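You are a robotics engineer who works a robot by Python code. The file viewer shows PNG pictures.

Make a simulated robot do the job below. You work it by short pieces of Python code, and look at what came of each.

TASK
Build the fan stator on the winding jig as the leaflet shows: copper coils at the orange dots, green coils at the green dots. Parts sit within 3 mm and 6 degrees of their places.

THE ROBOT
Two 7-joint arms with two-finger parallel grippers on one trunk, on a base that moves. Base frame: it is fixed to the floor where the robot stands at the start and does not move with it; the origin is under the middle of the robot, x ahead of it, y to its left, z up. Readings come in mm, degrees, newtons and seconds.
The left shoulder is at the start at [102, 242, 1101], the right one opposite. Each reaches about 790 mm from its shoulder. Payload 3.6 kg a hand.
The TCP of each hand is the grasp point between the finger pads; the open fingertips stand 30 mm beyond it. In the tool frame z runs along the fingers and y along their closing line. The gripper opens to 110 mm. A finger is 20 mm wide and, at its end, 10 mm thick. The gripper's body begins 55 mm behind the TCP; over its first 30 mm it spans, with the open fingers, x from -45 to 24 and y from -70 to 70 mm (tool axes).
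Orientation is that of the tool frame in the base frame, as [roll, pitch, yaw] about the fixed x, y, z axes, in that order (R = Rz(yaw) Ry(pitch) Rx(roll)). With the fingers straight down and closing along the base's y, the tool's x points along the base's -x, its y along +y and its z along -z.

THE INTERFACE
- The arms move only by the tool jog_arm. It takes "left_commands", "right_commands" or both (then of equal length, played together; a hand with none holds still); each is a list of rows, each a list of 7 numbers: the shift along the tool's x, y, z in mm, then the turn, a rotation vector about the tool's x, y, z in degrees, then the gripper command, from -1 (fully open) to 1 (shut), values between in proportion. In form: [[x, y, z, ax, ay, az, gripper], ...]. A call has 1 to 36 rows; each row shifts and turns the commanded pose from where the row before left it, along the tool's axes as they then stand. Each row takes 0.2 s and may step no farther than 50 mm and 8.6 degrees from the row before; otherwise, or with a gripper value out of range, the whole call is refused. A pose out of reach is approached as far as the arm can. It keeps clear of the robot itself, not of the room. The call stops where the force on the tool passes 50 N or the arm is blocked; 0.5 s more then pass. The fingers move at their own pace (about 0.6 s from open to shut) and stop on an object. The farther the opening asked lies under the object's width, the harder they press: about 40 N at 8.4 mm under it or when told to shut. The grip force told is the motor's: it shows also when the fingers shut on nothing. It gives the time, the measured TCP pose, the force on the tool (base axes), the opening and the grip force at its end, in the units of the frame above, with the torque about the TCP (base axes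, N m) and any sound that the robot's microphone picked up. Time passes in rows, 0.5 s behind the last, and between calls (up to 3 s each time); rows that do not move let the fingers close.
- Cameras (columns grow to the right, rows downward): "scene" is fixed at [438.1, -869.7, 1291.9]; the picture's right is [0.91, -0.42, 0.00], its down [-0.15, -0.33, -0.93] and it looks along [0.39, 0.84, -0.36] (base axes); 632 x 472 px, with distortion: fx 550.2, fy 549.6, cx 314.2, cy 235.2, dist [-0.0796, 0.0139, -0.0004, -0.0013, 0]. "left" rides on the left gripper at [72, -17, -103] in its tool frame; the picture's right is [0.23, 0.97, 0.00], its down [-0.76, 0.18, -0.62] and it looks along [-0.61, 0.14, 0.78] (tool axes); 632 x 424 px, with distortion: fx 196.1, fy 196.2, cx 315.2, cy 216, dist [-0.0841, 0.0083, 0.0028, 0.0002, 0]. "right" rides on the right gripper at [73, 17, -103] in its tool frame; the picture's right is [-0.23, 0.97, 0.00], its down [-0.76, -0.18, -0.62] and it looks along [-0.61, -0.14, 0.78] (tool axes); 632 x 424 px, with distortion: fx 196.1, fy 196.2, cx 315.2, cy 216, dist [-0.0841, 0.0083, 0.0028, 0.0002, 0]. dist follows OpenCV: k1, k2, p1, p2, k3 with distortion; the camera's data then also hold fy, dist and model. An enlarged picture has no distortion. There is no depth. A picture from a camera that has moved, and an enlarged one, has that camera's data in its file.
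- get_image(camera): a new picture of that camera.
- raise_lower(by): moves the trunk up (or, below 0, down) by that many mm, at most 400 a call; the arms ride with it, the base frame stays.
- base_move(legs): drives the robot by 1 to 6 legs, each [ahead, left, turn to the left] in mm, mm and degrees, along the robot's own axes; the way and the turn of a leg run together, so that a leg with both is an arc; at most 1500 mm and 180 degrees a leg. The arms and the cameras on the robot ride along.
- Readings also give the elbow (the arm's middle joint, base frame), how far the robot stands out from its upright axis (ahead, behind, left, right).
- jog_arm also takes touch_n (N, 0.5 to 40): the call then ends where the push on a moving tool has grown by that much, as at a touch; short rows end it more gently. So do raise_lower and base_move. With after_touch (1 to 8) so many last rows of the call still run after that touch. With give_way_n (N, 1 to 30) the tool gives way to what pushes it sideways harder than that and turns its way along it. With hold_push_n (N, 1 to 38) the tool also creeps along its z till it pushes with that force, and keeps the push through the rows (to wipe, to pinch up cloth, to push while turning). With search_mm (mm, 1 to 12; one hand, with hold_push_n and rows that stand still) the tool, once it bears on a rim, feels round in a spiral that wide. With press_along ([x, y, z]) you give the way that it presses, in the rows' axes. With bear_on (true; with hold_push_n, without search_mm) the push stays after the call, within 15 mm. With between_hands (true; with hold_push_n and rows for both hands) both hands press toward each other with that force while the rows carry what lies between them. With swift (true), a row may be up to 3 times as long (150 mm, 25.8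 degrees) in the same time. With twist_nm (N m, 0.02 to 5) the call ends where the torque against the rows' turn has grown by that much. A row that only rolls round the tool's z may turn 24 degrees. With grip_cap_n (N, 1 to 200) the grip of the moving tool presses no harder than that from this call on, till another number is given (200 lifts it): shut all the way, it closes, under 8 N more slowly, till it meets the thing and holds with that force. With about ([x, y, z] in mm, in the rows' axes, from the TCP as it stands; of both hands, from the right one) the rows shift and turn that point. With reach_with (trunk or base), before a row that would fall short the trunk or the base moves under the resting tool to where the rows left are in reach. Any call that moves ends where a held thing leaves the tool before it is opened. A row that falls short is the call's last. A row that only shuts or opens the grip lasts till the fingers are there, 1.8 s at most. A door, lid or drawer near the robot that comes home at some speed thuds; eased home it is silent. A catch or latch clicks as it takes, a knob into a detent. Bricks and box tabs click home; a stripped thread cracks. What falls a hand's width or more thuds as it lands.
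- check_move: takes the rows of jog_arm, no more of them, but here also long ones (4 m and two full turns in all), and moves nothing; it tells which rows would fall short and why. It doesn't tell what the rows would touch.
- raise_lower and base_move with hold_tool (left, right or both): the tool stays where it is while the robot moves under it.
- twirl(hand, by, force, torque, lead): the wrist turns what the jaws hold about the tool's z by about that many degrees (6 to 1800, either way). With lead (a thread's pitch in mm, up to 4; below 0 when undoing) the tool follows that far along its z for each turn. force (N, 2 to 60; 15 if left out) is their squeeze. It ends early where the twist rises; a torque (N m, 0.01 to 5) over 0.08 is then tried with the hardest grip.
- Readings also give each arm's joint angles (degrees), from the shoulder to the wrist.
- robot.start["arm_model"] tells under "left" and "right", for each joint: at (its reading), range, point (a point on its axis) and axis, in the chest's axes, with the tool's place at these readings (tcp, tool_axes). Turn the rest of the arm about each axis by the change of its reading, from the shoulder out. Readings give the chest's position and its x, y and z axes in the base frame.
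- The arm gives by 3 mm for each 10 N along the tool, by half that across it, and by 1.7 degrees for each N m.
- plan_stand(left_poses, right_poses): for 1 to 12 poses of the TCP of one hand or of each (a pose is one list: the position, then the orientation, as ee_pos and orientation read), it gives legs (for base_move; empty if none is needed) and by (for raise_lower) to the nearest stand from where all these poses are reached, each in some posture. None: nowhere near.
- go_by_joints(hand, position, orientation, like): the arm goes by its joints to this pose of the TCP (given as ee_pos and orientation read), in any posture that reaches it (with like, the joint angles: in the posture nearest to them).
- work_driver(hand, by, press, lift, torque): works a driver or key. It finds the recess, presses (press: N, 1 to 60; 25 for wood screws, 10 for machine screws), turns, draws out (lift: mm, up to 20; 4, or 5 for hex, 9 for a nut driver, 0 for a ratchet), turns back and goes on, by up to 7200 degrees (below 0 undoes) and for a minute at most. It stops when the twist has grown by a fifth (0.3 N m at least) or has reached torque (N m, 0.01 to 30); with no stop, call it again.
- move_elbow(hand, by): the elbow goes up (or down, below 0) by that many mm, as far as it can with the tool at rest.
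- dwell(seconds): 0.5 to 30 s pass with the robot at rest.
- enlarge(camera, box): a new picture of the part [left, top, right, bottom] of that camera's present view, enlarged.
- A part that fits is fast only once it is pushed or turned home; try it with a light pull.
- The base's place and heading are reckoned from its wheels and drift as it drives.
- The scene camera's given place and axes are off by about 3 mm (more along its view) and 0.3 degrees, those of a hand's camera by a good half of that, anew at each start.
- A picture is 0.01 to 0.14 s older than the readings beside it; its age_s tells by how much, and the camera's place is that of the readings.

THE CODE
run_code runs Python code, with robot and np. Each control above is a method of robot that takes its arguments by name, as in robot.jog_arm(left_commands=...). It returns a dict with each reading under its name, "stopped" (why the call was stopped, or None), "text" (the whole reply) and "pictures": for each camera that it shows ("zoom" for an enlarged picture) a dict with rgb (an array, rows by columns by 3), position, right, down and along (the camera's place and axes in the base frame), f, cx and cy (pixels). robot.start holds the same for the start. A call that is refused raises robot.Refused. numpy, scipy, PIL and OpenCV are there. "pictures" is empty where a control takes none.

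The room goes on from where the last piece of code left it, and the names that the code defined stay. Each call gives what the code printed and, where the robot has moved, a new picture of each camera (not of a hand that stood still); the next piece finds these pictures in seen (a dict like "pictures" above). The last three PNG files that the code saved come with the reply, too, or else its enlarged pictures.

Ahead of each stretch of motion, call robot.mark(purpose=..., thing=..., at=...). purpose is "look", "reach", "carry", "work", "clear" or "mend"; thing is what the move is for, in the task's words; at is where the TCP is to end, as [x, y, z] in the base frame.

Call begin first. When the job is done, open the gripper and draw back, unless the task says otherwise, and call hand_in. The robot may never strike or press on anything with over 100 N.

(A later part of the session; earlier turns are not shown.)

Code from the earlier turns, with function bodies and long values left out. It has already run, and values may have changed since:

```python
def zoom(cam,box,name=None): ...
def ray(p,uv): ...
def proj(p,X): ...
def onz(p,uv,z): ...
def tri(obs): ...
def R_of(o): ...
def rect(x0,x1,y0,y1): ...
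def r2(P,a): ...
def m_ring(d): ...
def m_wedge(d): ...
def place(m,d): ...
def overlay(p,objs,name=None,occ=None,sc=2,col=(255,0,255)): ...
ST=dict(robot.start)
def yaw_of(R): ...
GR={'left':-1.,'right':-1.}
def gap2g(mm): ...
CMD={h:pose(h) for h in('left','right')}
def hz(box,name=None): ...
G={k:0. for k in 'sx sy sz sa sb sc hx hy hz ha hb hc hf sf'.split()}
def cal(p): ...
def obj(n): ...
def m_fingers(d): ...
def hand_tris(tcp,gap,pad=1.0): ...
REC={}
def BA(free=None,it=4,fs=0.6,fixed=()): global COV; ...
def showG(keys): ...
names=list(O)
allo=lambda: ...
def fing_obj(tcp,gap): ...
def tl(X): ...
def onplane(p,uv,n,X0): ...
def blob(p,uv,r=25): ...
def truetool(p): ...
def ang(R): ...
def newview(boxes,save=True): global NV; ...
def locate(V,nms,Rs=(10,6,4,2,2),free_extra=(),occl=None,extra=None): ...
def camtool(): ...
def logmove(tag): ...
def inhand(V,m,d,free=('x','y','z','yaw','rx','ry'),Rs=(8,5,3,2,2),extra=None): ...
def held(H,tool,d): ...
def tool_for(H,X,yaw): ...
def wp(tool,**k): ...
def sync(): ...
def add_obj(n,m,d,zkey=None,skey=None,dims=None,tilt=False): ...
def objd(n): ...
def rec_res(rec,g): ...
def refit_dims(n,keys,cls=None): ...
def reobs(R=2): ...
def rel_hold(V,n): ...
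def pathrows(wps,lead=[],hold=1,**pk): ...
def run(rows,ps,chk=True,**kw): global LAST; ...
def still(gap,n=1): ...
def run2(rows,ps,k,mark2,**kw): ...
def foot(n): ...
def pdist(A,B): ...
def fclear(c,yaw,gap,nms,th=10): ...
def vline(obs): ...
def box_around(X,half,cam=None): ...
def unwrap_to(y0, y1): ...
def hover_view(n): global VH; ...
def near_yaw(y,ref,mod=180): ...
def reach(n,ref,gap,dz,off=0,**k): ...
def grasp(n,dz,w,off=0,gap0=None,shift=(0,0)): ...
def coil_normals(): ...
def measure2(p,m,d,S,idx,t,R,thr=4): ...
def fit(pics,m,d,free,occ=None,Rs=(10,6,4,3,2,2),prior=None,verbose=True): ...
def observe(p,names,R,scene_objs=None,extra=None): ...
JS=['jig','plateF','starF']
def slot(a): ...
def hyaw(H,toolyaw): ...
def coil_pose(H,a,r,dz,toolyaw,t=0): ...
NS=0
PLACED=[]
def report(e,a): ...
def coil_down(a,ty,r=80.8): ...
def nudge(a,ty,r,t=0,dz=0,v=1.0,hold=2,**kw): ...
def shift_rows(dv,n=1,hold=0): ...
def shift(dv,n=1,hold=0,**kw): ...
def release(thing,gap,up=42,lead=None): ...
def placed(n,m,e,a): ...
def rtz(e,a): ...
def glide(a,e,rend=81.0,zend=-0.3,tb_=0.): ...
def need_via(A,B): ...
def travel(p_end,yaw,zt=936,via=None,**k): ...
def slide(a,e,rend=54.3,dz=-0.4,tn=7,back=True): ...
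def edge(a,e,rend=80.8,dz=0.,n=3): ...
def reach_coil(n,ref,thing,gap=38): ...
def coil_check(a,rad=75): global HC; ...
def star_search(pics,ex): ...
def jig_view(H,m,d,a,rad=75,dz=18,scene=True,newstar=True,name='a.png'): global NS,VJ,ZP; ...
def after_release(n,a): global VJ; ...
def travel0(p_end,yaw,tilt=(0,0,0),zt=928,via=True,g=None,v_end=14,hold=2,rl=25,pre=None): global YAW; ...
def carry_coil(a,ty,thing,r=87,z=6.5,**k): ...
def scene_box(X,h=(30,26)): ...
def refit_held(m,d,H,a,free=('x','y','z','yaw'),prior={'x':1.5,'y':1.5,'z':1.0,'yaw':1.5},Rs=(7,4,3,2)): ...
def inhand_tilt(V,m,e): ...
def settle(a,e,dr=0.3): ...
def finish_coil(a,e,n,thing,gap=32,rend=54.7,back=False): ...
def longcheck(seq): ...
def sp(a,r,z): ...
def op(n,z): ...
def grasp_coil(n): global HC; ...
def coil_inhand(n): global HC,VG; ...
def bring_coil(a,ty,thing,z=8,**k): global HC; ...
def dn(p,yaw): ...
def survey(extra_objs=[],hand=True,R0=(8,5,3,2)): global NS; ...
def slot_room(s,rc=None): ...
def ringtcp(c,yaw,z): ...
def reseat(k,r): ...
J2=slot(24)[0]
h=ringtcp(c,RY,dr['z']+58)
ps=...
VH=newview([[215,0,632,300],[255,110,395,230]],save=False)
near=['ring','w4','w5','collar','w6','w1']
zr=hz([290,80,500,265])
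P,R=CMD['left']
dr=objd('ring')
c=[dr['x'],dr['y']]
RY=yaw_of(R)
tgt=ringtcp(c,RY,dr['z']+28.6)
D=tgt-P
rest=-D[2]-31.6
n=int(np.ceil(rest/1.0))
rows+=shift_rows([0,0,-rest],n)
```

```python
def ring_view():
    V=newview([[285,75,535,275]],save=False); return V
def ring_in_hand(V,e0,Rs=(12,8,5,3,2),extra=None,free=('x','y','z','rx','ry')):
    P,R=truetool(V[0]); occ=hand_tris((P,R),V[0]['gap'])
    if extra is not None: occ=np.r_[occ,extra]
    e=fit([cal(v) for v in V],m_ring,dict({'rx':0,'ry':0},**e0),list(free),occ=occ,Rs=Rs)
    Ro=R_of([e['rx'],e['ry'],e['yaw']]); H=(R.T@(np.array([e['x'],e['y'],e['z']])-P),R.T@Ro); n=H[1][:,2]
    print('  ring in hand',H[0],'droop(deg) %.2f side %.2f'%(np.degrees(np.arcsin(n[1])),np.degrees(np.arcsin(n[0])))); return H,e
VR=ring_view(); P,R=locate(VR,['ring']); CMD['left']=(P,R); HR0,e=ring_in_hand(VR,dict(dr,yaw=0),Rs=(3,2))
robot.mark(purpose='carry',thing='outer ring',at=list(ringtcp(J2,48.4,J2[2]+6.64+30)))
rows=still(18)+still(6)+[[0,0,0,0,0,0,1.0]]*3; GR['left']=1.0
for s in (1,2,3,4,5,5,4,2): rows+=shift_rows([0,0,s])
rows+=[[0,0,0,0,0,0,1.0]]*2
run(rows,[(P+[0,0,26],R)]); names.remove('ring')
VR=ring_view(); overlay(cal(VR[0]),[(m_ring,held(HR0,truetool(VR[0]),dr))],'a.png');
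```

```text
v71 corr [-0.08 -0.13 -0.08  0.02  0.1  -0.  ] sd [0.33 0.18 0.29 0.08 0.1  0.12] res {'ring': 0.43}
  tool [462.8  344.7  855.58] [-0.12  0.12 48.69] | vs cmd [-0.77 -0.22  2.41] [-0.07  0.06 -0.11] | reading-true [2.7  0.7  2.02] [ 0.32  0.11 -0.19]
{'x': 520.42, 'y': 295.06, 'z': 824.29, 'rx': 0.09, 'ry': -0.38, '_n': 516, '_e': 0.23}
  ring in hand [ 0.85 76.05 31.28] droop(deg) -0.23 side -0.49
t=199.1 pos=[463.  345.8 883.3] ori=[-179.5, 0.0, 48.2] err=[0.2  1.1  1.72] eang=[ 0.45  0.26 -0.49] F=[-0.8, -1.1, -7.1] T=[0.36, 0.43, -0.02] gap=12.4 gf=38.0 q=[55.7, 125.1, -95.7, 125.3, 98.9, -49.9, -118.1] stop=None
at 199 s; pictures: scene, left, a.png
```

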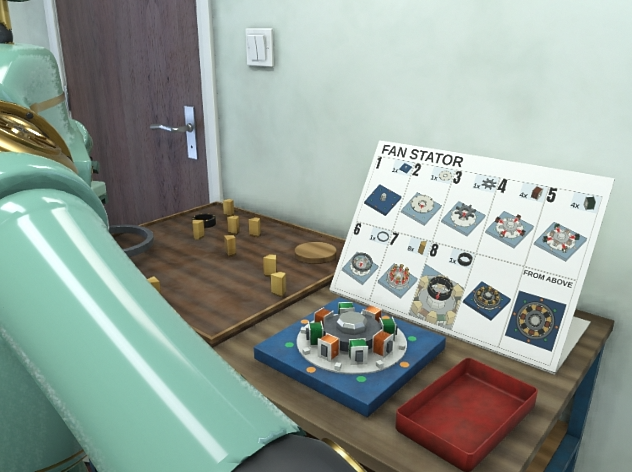

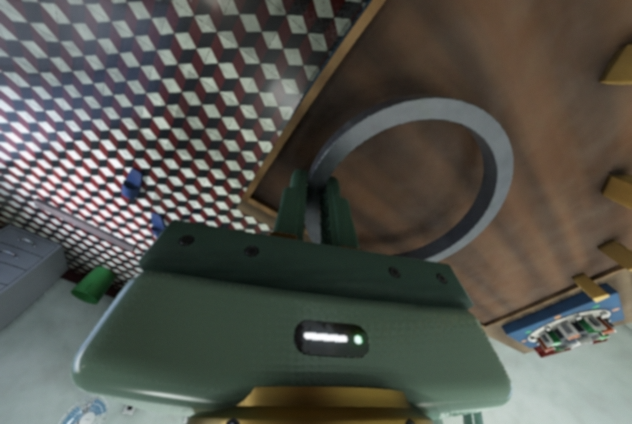

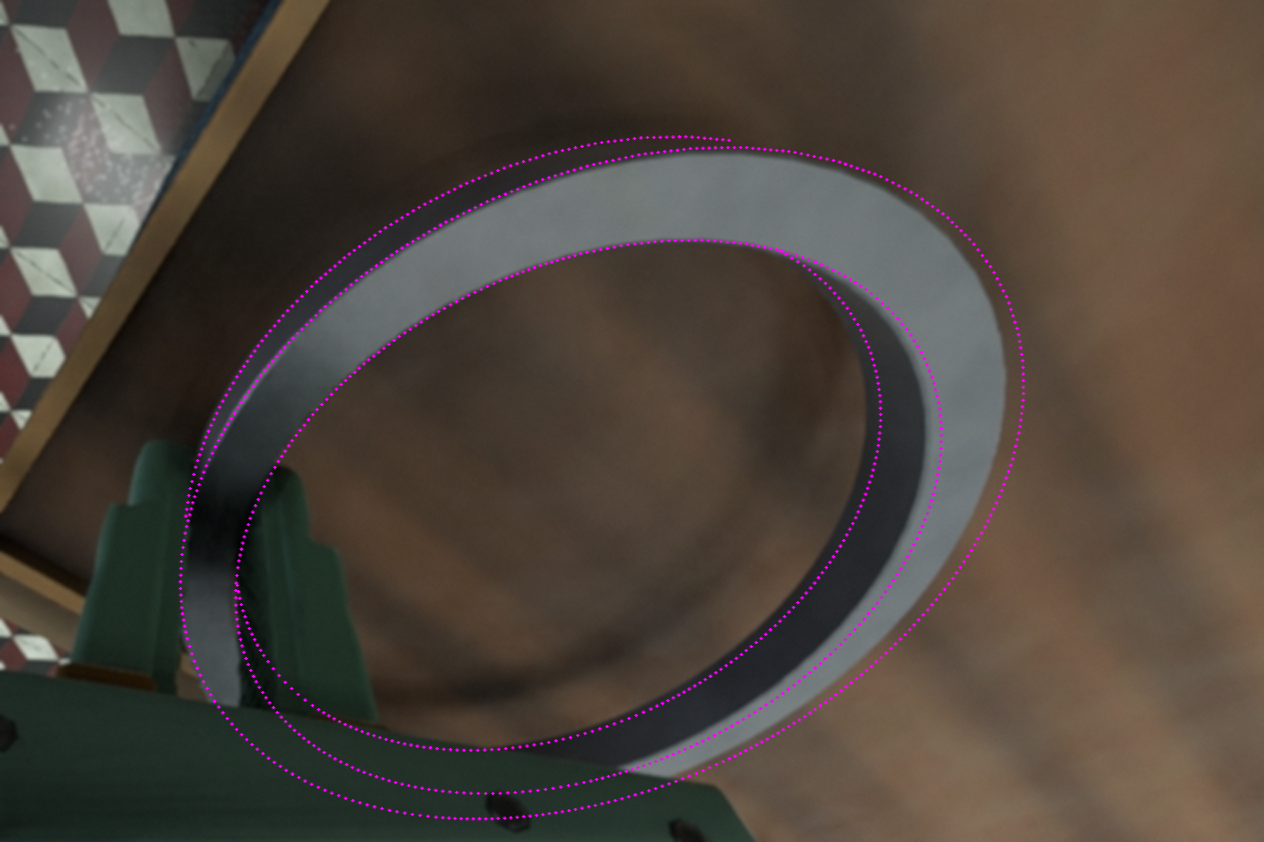

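```python
VR+= [hz([520,20,632,310])]; VR[-1]['view']=VR[0]['view']
P,R=locate(VR,['w3','w4','w5','w2','jig'],Rs=(12,8,5,3,2)); CMD['left']=(P,R)
HR,e=ring_in_hand(VR[:1],held(HR0,(P,R),dr)); overlay(cal(VR[0]),[(m_ring,e)],'a.png',occ=hand_tris((P,R),12.4,0));
```

```text
v72 corr [ 0.9   1.08 -1.79 -0.26  0.05 -0.06] sd [0.46 0.14 0.5  0.04 0.09 0.04] res {'w3': 0.82, 'w4': 0.33, 'w5': 0.35, 'w2': 0.58, 'jig': 0.69}
  tool [462.26 345.27 880.16] [-0.19  0.12 48.24] | vs cmd [-0.54  0.57 -1.42] [-0.07  0.   -0.45] | reading-true [0.74 0.53 3.14] [ 0.52  0.25 -0.04]
{'x': 518.14, 'y': 295.06, 'z': 847.79, 'rx': 0.69, 'ry': 0.34, '_n': 458, '_e': 0.22}
  ring in hand [-0.1  75.1  32.43] droop(deg) 0.74 side -0.51
at 199 s; pictures: a.png
```

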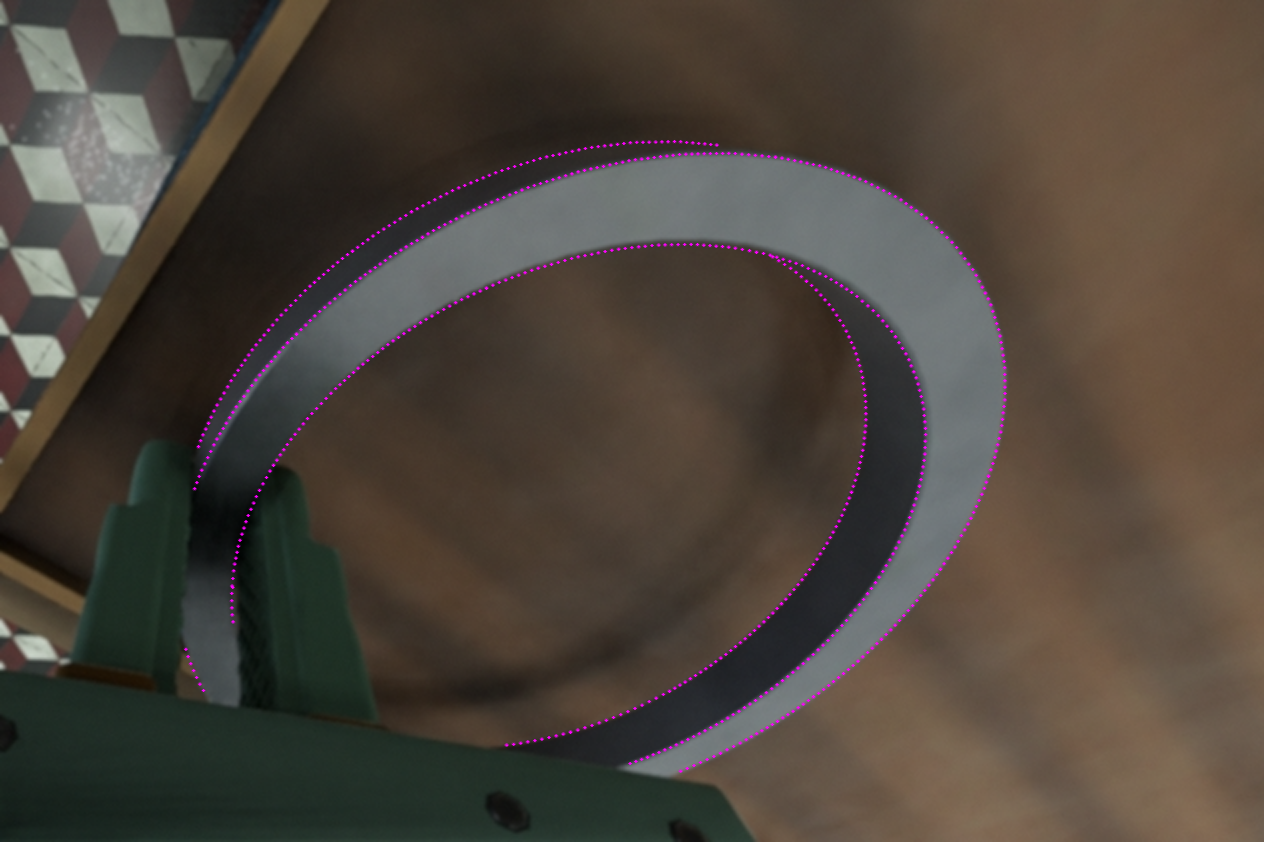

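```python
def ring_pose(H,dz,ty=48.5,off=(0,0)):
    C=slot(24)[0]; return tool_for(H,C+[off[0],off[1],dz],hyaw(H,ty))
T=ring_pose(HR,42); print(T[0],ang(T[1])); P,R=CMD['left']; A=ang(T[1])
rows,ps=pathrows([dict(p=[P[0],P[1],940],r=30,v=22),dict(p=[665,165,942],r=200,v=40),dict(p=[*T[0][:2],942],r=18,yaw=A[2],tilt=[A[0],A[1],0],v=40),wp(T,v=10)],hold=2,acc=10); run(rows,ps); YAW=48.5
def ring_check(H):
    global VJ,ZR,NS
    VJ=newview([[280,70,545,280],[130,0,560,262],[262,140,400,250]],save=False); vk=[VJ[0]['view']+'.'+k for k in 'xyzabc']
    for k in vk: G[k]=0.
    H,e=ring_in_hand(VJ[:1],held(H,truetool(VJ[0]),dr),Rs=(9,5,3,2))
    for R_ in (12,8,5,3,2):
        ex=place(m_ring,held(H,truetool(VJ[0]),dr))[1]
        for p in (VJ[1:2] if R_>6 else VJ): observe(p,JS+PLACED,R_,extra=ex)
        BA(free=set(vk),fs=max(.6,R_/4),it=2)
    T=truetool(VJ[0]); print('  tool',T[0],ang(T[1]),'vs cmd',T[0]-CMD['left'][0]); CMD['left']=T; e=held(H,T,dr); C=slot(24)[0]
    def rep(tag,e):
        n=R_of([e['rx'],e['ry'],e['yaw']])[:,2]; print('  %s ring-star'%tag,np.array([e['x'],e['y'],e['z']])-C,'tilt to',np.degrees(n[:2]))
    rep('hand ',e)
    ZR=zoom('scene',[290,275,415,380]); ZR['tcp']=T; ZR['gap']=ST['left_finger_gap']
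    oc=np.concatenate([place(*obj(k))[1] for k in JS+PLACED]); ht=hand_tris(T,ST['left_finger_gap'])
    e1=fit([cal(ZR)],m_ring,e,['x','y','z','rx','ry'],occ=np.r_[oc,ht],Rs=(6,4,2,2),verbose=False); rep('scene',e1)
    e2=fit([cal(ZR),cal(VJ[0]),cal(VJ[1])],m_ring,e,['x','y','z','rx','ry'],occ=np.r_[oc,ht],Rs=(4,3,2,2),verbose=False); rep('both ',e2); print('  res',round(e1['_e'],2),round(e2['_e'],2))
    ob=[obj(k) for k in JS+PLACED]+[(m_ring,e2)]; overlay(cal(VJ[0]),ob,'a.png',occ=hand_tris(T,12.4,0)); overlay(cal(ZR),ob,'b.png',occ=hand_tris(T,12.4,0))
    C_,an,er,et=slot(114.4); l=r2((T[0]-C)[None,:2],-(an+22.5))[0]; print('  tcp in slot frame',l)
    return H,e2
HR,e=ring_check(HR)
```

```text
[ 741.97 -195.13  916.4 ] [-0.88 -0.21 48.5 ]
t=202.7 pos=[707.4 -16.6 943.4] ori=[179.7, -0.2, 48.6] err=[-34.57 178.53  27.  ] eang=[ 0.83 -0.14  0.1 ] F=[-0.1, 0.2, -1.3] T=[-0.01, 0.05, -0.02] gap=0.0 gf=31.1 q=[67.0, 44.0, -64.3, 125.1, 121.0, -131.9, -9.7] stop=stopped in row 17 (left hand): the held thing left the tool; the commanded pose is now the measured one
["left joints allow a turn about the tool's z of: [180.0, -190.0]", 'stopped in row 17 (left hand): the held thing left the tool; the commanded pose is now the measured one']
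{'x': 763.46, 'y': -68.81, 'z': 903.48, 'rx': -3.08, 'ry': -1.89, '_n': 110, '_e': 0.39}
  ring in hand [-0.15 78.4  37.35] droop(deg) -3.03 side 1.15
  tool [704.91 -17.97 939.34] [-0.24 -0.41 48.68] vs cmd [-37.06 177.16  22.94]
  hand  ring-star [-34.31 175.45  59.66] tilt to [-1.92  3.1 ]
  scene ring-star [-60.38 187.94  67.76] tilt to [18.9  -3.87]
  both  ring-star [-33.81 175.09  58.79] tilt to [-2.83  3.63]
  res 0.22 0.44
  tcp in slot frame [ 221.63 -106.5 ]
at 203 s; pictures: scene, left, a.png, b.png
```

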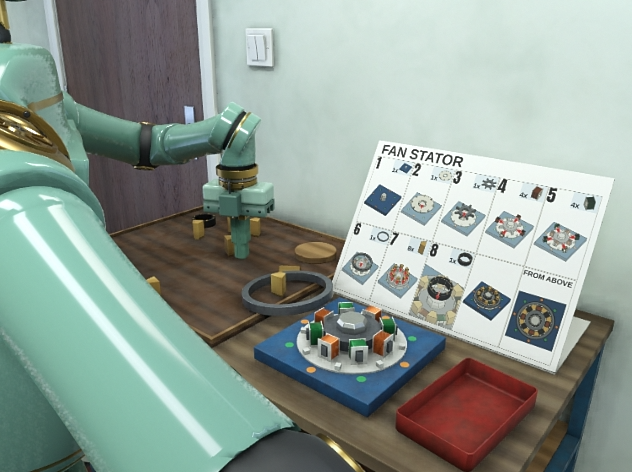

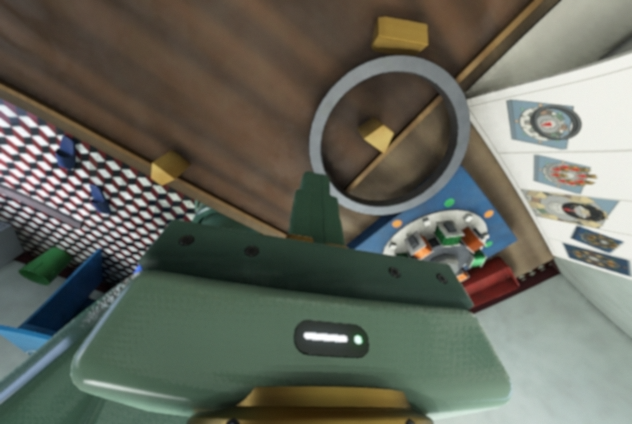

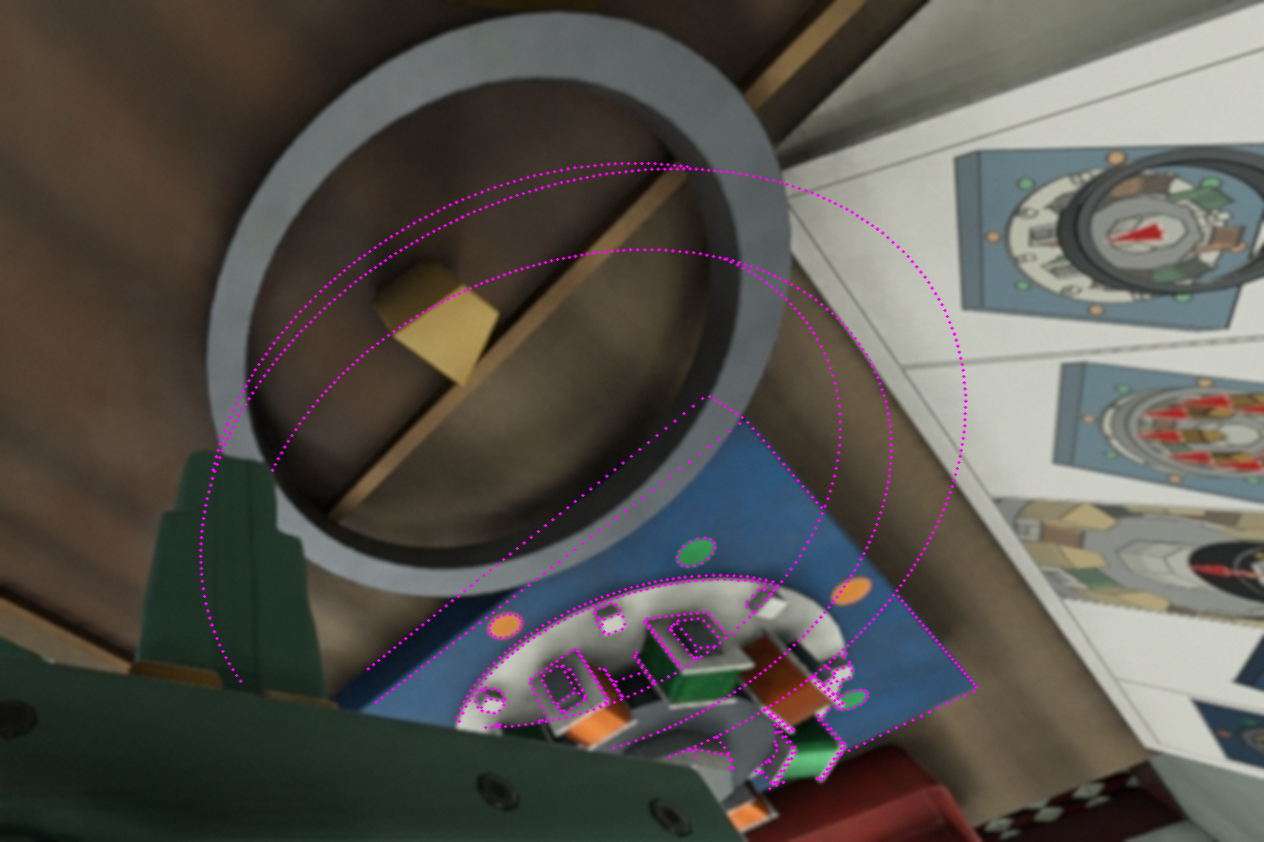

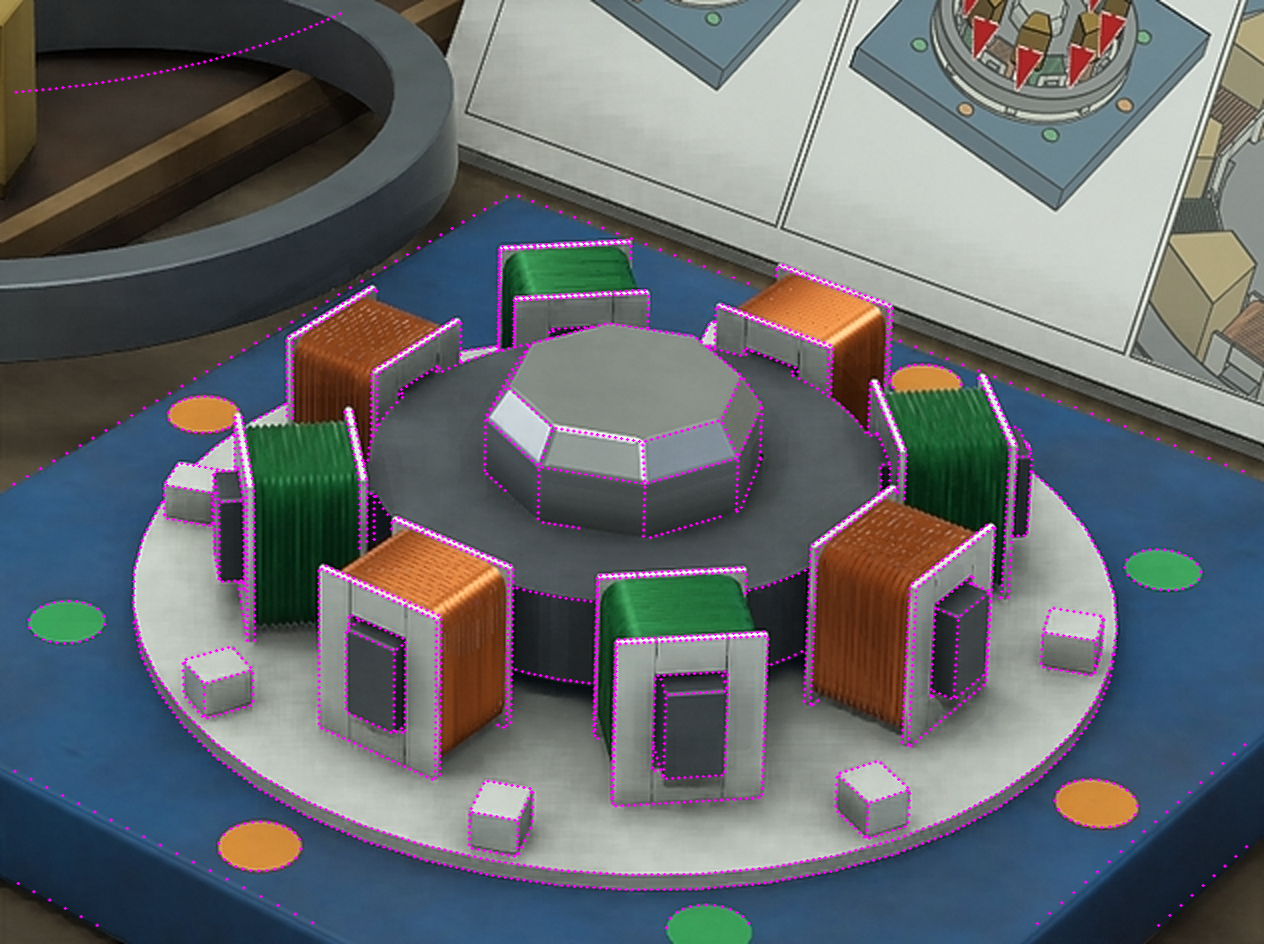

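```python
print(LAST['text'])
za=zoom('scene',[230,245,345,330],'a.png'); zb2=zoom('scene',[255,250,315,300],'b.png')
for p in (za,zb2): p['tcp']=CMD['left']; p['gap']=0
VF=[hz([295,5,485,225]),hz([355,0,445,70],'c.png')]
for v in VF: v['view']=VJ[0]['view']
c=onz(cal(VF[0]),proj(VF[0],seen['left']['position']+100*ray(seen['left'],[(389,135)])),850)[0]; print(c)
top=[(243,292),(288,272),(333,286),(287,305)]; print(onz(cal(seen['scene']),top,850))
```

```text
time: 202.7
left_ee_pos: [707.4, -16.6, 943.4]
left_orientation: [179.7, -0.2, 48.6]
left_wrist_force: [-0.1, 0.2, -1.3]
left_wrist_torque: [-0.01, 0.05, -0.02]
left_finger_gap: 0.0
left_grasp_force: 31.1
left_joint angles: [67.0, 44.0, -64.3, 125.1, 121.0, -131.9, -9.7]
left_elbow: [599.7, 243.5, 1068.2]
right_ee_pos: [563.0, -544.7, 682.9]
right_orientation: [-179.9, -0.1, 150.6]
right_wrist_force: [-0.3, -0.4, 0.0]
right_wrist_torque: [-0.03, 0.0, 0.02]
right_finger_gap: 109.9
right_grasp_force: 0.0
right_joint angles: [65.3, 68.0, -123.2, 114.7, -156.0, 51.5, -89.6]
right_elbow: [498.0, -719.2, 1096.5]
left joints allow a turn about the tool's z of: [180.0, -190.0]
trunk travel left (down, up): [-302.0, 461.0]
robot x, y, heading: [316.4, -194.6, 0.3]
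stands out: [450.0, 316.0, 513.0, 595.0]
chest position: [369.2, -197.6, 1187.0]
chest axes: [[0.9891, 0.0049, -0.1469], [-0.0051, 1.0, -0.0008], [0.1469, 0.0015, 0.9892]]
stopped in row 17 (left hand): the held thing left the tool; the commanded pose is now the measured one
[780.29 -32.97 850.  ]
[[ 696.45  -36.2   850.  ]
 [ 799.88    5.92  850.  ]
 [ 849.68  -83.64  850.  ]
 [ 747.88 -113.4   850.  ]]
at 203 s; pictures: a.png, b.png, c.png
```

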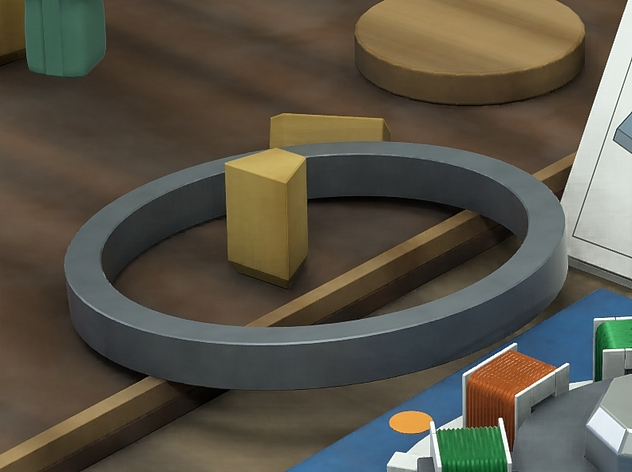

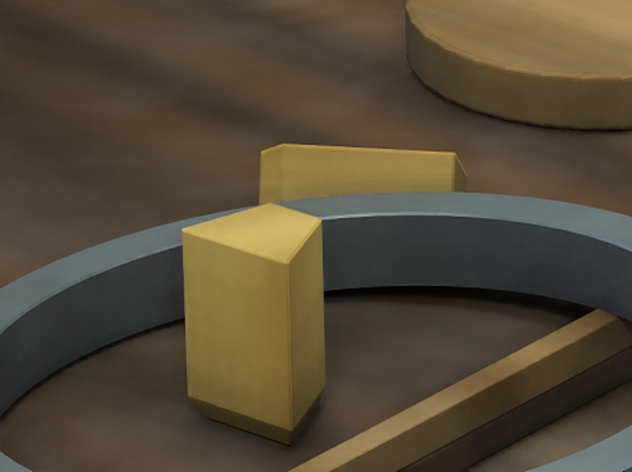

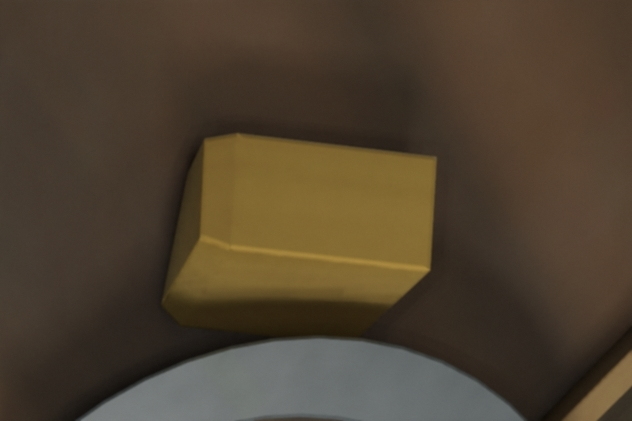

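```python
dr=objd('ring'); ht=hand_tris(CMD['left'],0)
e=dict(dr,x=775,y=-55,z=832,rx=-5,ry=-2,yaw=0)
e=fit([cal(za),cal(VF[0])],m_ring,e,['x','y','z','rx','ry'],occ=np.r_[ht,place(*obj('w2'))[1]],Rs=(30,20,14,9,5,3,2)); ringF=e
n=R_of([e['rx'],e['ry'],0])[:,2]; print('normal',n,np.degrees(np.arccos(n[2])),np.degrees(np.arctan2(n[1],n[0])))
w2n=fit([cal(za),cal(zb2),cal(VF[0])],m_wedge,objd('w2'),['x','y','yaw'],occ=np.r_[ht,place(m_ring,e)[1]],Rs=(10,6,3,2)); print({k:round(objd('w2')[k],2) for k in('x','y','yaw')})
a,b=cal(VF[1]),cal(zb2)
for o in [[(a,(437,157)),(b,(283,144))]]: print(tri(o))
for z in (824.6,836,843.6,849): print(z,onz(a,[(237,134),(437,157),(430,270),(231,247),(163,303),(182,323)],z)[:,:2].round(1).tolist())
overlay(cal(za),[(m_ring,e),(m_wedge,w2n),obj('jig')],'a.png'); overlay(cal(VF[0]),[(m_ring,e),(m_wedge,w2n),obj('jig')],'b.png');
```

```text
{'x': 776.01, 'y': -49.49, 'z': 831.87, 'rx': -4.72, 'ry': -2.15, '_n': 1028, '_e': 0.29}
normal [-0.04  0.08  1.  ] 5.182215840565907 114.45527329333261
{'x': 770.36, 'y': -25.53, 'yaw': -150.57, '_n': 474, '_e': 0.41}
{'x': 770.18, 'y': -25.63, 'yaw': -150.79}
(array([814.89,  40.08, 855.3 ]), array([15.18, 15.18]))
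824.6 [[814.0, 56.3], [846.0, 35.8], [843.0, 20.3], [809.2, 42.2], [795.1, 40.8], [797.6, 36.0]]
836 [[810.3, 55.9], [840.6, 36.5], [837.8, 21.7], [805.7, 42.5], [792.4, 41.1], [794.7, 36.7]]
843.6 [[807.8, 55.7], [837.1, 36.9], [834.3, 22.7], [803.4, 42.7], [790.5, 41.4], [792.8, 37.1]]
849 [[806.0, 55.5], [834.5, 37.2], [831.8, 23.4], [801.8, 42.9], [789.2, 41.6], [791.4, 37.4]]
at 203 s; pictures: a.png, b.png
```

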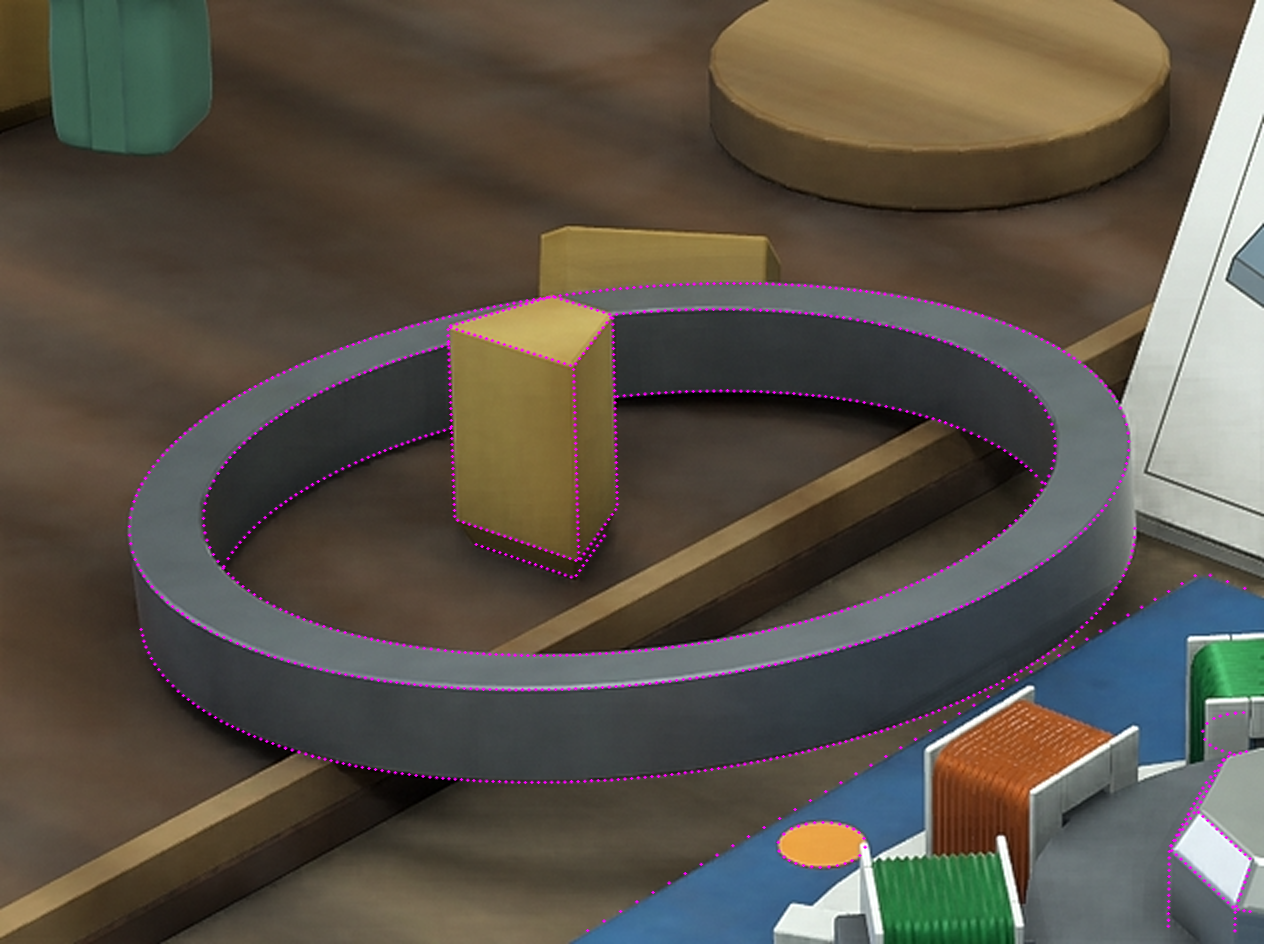

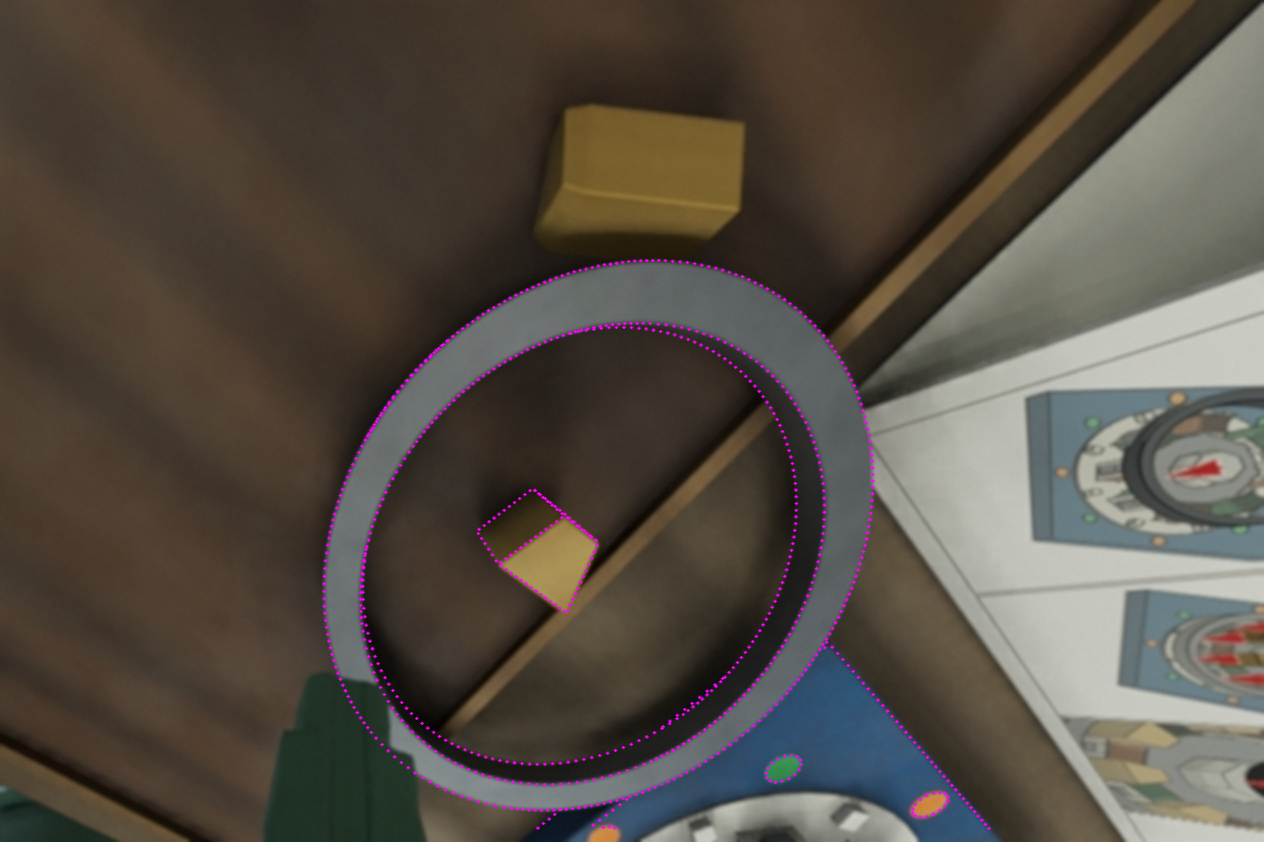

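```python
import inspect
fn=[k for k,v in globals().items() if inspect.isfunction(v) and v.__module__ in (None,'__main__',__name__)]
print(fn)
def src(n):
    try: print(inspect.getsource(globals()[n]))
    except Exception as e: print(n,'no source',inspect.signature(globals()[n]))
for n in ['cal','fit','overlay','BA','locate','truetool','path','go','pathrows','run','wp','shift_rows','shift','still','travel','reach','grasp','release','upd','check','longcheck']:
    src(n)
```

```text
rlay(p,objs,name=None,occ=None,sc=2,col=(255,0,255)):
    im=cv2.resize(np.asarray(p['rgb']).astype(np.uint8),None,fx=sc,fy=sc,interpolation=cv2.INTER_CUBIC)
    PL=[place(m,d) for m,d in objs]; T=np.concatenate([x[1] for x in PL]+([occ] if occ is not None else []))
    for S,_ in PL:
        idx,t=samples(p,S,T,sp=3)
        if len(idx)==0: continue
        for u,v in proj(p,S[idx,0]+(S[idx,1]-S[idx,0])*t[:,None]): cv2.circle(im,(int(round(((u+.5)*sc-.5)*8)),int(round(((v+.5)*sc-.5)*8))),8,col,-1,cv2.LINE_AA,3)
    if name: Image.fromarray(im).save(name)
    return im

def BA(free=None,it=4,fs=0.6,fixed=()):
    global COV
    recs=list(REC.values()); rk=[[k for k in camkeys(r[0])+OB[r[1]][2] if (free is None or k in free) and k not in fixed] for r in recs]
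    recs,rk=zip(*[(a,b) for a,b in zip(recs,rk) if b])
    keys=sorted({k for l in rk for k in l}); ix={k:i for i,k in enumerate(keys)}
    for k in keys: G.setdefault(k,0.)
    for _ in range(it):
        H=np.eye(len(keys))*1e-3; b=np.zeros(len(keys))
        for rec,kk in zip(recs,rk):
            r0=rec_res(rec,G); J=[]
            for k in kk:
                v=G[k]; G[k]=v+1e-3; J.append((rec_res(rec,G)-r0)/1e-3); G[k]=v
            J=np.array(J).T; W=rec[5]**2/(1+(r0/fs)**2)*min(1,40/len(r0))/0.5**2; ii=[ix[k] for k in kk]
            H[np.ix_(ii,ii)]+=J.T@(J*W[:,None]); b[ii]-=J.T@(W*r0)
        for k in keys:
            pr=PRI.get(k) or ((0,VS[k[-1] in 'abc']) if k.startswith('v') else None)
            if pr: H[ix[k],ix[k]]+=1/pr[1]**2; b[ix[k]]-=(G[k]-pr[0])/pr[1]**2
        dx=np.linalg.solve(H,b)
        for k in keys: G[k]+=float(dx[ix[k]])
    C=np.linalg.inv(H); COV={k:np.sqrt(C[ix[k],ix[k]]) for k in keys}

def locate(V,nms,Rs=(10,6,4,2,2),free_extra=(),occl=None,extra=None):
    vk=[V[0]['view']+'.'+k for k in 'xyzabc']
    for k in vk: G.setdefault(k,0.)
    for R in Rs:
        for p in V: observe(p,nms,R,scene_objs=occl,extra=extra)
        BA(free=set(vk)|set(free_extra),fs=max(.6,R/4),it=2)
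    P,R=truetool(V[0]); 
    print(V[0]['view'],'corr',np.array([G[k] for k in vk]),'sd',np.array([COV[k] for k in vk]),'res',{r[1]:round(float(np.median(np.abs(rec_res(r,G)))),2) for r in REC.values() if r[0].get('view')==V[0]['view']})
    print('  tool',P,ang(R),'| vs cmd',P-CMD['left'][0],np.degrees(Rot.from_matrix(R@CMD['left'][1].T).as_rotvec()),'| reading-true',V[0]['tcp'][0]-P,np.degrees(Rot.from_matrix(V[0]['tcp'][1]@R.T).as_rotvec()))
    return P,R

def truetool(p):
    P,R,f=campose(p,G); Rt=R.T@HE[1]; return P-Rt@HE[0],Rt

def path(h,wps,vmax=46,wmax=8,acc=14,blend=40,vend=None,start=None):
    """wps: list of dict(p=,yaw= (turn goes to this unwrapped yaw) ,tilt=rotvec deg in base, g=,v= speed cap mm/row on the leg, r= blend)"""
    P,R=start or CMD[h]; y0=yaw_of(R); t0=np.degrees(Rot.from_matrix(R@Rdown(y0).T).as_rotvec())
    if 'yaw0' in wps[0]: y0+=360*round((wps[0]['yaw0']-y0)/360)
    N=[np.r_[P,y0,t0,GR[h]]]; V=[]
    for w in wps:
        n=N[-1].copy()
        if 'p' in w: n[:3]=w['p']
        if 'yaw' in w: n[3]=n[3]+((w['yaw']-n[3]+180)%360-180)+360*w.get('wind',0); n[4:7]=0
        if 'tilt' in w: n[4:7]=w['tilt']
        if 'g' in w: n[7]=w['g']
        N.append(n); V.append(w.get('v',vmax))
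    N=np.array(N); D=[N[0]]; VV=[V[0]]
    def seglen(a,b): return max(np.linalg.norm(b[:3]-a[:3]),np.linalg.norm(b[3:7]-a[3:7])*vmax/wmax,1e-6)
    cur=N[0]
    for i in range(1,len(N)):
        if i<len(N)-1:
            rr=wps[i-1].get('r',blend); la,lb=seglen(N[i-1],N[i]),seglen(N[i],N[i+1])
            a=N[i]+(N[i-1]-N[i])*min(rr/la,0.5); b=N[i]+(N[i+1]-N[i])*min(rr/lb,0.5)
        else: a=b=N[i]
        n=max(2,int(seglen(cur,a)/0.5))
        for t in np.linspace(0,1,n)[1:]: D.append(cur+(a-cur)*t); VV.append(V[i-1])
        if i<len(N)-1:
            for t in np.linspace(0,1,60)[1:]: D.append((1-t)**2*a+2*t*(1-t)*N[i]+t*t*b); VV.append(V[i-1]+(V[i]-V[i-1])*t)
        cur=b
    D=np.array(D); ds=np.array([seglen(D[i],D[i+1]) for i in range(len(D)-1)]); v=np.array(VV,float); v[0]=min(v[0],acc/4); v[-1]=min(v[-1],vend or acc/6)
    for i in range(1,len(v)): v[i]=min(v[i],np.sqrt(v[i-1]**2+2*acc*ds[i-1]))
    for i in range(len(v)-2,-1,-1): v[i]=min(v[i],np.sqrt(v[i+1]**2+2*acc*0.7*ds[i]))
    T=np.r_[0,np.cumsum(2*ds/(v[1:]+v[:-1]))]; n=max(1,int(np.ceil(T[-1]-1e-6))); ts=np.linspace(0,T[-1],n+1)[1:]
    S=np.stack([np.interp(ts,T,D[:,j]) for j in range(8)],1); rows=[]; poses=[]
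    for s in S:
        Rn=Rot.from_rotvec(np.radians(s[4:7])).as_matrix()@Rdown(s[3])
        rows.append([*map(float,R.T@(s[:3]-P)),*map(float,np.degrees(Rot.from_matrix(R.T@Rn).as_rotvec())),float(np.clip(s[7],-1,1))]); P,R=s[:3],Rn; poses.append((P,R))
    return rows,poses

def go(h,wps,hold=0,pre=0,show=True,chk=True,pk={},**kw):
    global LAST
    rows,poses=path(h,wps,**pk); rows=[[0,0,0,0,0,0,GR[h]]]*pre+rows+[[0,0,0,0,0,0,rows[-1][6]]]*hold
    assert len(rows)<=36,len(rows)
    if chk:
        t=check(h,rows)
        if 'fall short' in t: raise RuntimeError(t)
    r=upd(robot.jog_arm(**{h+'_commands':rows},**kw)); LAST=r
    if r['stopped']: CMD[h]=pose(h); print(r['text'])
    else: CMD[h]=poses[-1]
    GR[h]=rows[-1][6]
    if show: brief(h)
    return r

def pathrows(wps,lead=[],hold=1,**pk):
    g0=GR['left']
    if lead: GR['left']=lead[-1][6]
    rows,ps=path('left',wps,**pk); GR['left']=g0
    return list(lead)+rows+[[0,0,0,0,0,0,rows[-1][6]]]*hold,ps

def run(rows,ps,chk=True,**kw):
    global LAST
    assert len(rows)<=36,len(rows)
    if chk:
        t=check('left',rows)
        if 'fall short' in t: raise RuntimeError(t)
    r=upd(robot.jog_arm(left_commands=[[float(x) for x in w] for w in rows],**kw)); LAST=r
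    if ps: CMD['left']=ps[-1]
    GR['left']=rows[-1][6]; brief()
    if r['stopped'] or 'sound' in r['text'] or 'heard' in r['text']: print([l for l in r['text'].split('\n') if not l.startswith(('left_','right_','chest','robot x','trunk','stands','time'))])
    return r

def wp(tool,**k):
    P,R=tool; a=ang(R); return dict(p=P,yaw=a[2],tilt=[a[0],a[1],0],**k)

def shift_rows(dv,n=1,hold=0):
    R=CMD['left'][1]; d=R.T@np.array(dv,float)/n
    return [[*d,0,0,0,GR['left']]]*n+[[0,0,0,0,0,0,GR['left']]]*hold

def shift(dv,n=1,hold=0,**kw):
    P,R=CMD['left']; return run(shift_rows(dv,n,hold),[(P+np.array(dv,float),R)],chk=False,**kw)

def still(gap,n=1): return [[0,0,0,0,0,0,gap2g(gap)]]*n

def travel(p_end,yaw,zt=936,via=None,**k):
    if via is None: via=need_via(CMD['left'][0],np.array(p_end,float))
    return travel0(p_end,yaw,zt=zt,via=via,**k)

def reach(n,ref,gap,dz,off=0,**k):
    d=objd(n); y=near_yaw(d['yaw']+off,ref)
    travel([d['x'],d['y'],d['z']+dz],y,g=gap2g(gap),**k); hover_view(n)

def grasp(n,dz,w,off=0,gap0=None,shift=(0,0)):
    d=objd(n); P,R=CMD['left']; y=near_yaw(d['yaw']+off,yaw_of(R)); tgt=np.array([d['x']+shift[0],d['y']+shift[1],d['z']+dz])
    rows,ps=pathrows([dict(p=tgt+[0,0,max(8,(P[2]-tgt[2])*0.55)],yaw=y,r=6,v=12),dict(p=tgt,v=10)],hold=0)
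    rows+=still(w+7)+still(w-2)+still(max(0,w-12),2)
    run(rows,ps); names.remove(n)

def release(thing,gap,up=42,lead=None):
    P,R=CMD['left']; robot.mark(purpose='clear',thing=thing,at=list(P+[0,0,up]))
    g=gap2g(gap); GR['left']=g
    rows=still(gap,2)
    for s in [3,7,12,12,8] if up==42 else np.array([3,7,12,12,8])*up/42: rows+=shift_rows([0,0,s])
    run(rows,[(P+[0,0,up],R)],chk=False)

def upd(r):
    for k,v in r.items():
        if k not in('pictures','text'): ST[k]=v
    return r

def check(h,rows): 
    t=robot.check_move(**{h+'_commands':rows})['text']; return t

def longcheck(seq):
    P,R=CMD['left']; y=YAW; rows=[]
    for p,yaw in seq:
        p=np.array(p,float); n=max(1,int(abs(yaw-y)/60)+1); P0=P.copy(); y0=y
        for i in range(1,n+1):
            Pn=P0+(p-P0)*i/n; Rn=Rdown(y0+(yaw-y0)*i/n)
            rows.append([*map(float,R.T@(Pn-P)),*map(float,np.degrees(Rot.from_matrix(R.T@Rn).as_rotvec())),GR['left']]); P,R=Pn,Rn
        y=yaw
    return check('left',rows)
at 203 s; pictures: none, as the robot has not moved
```

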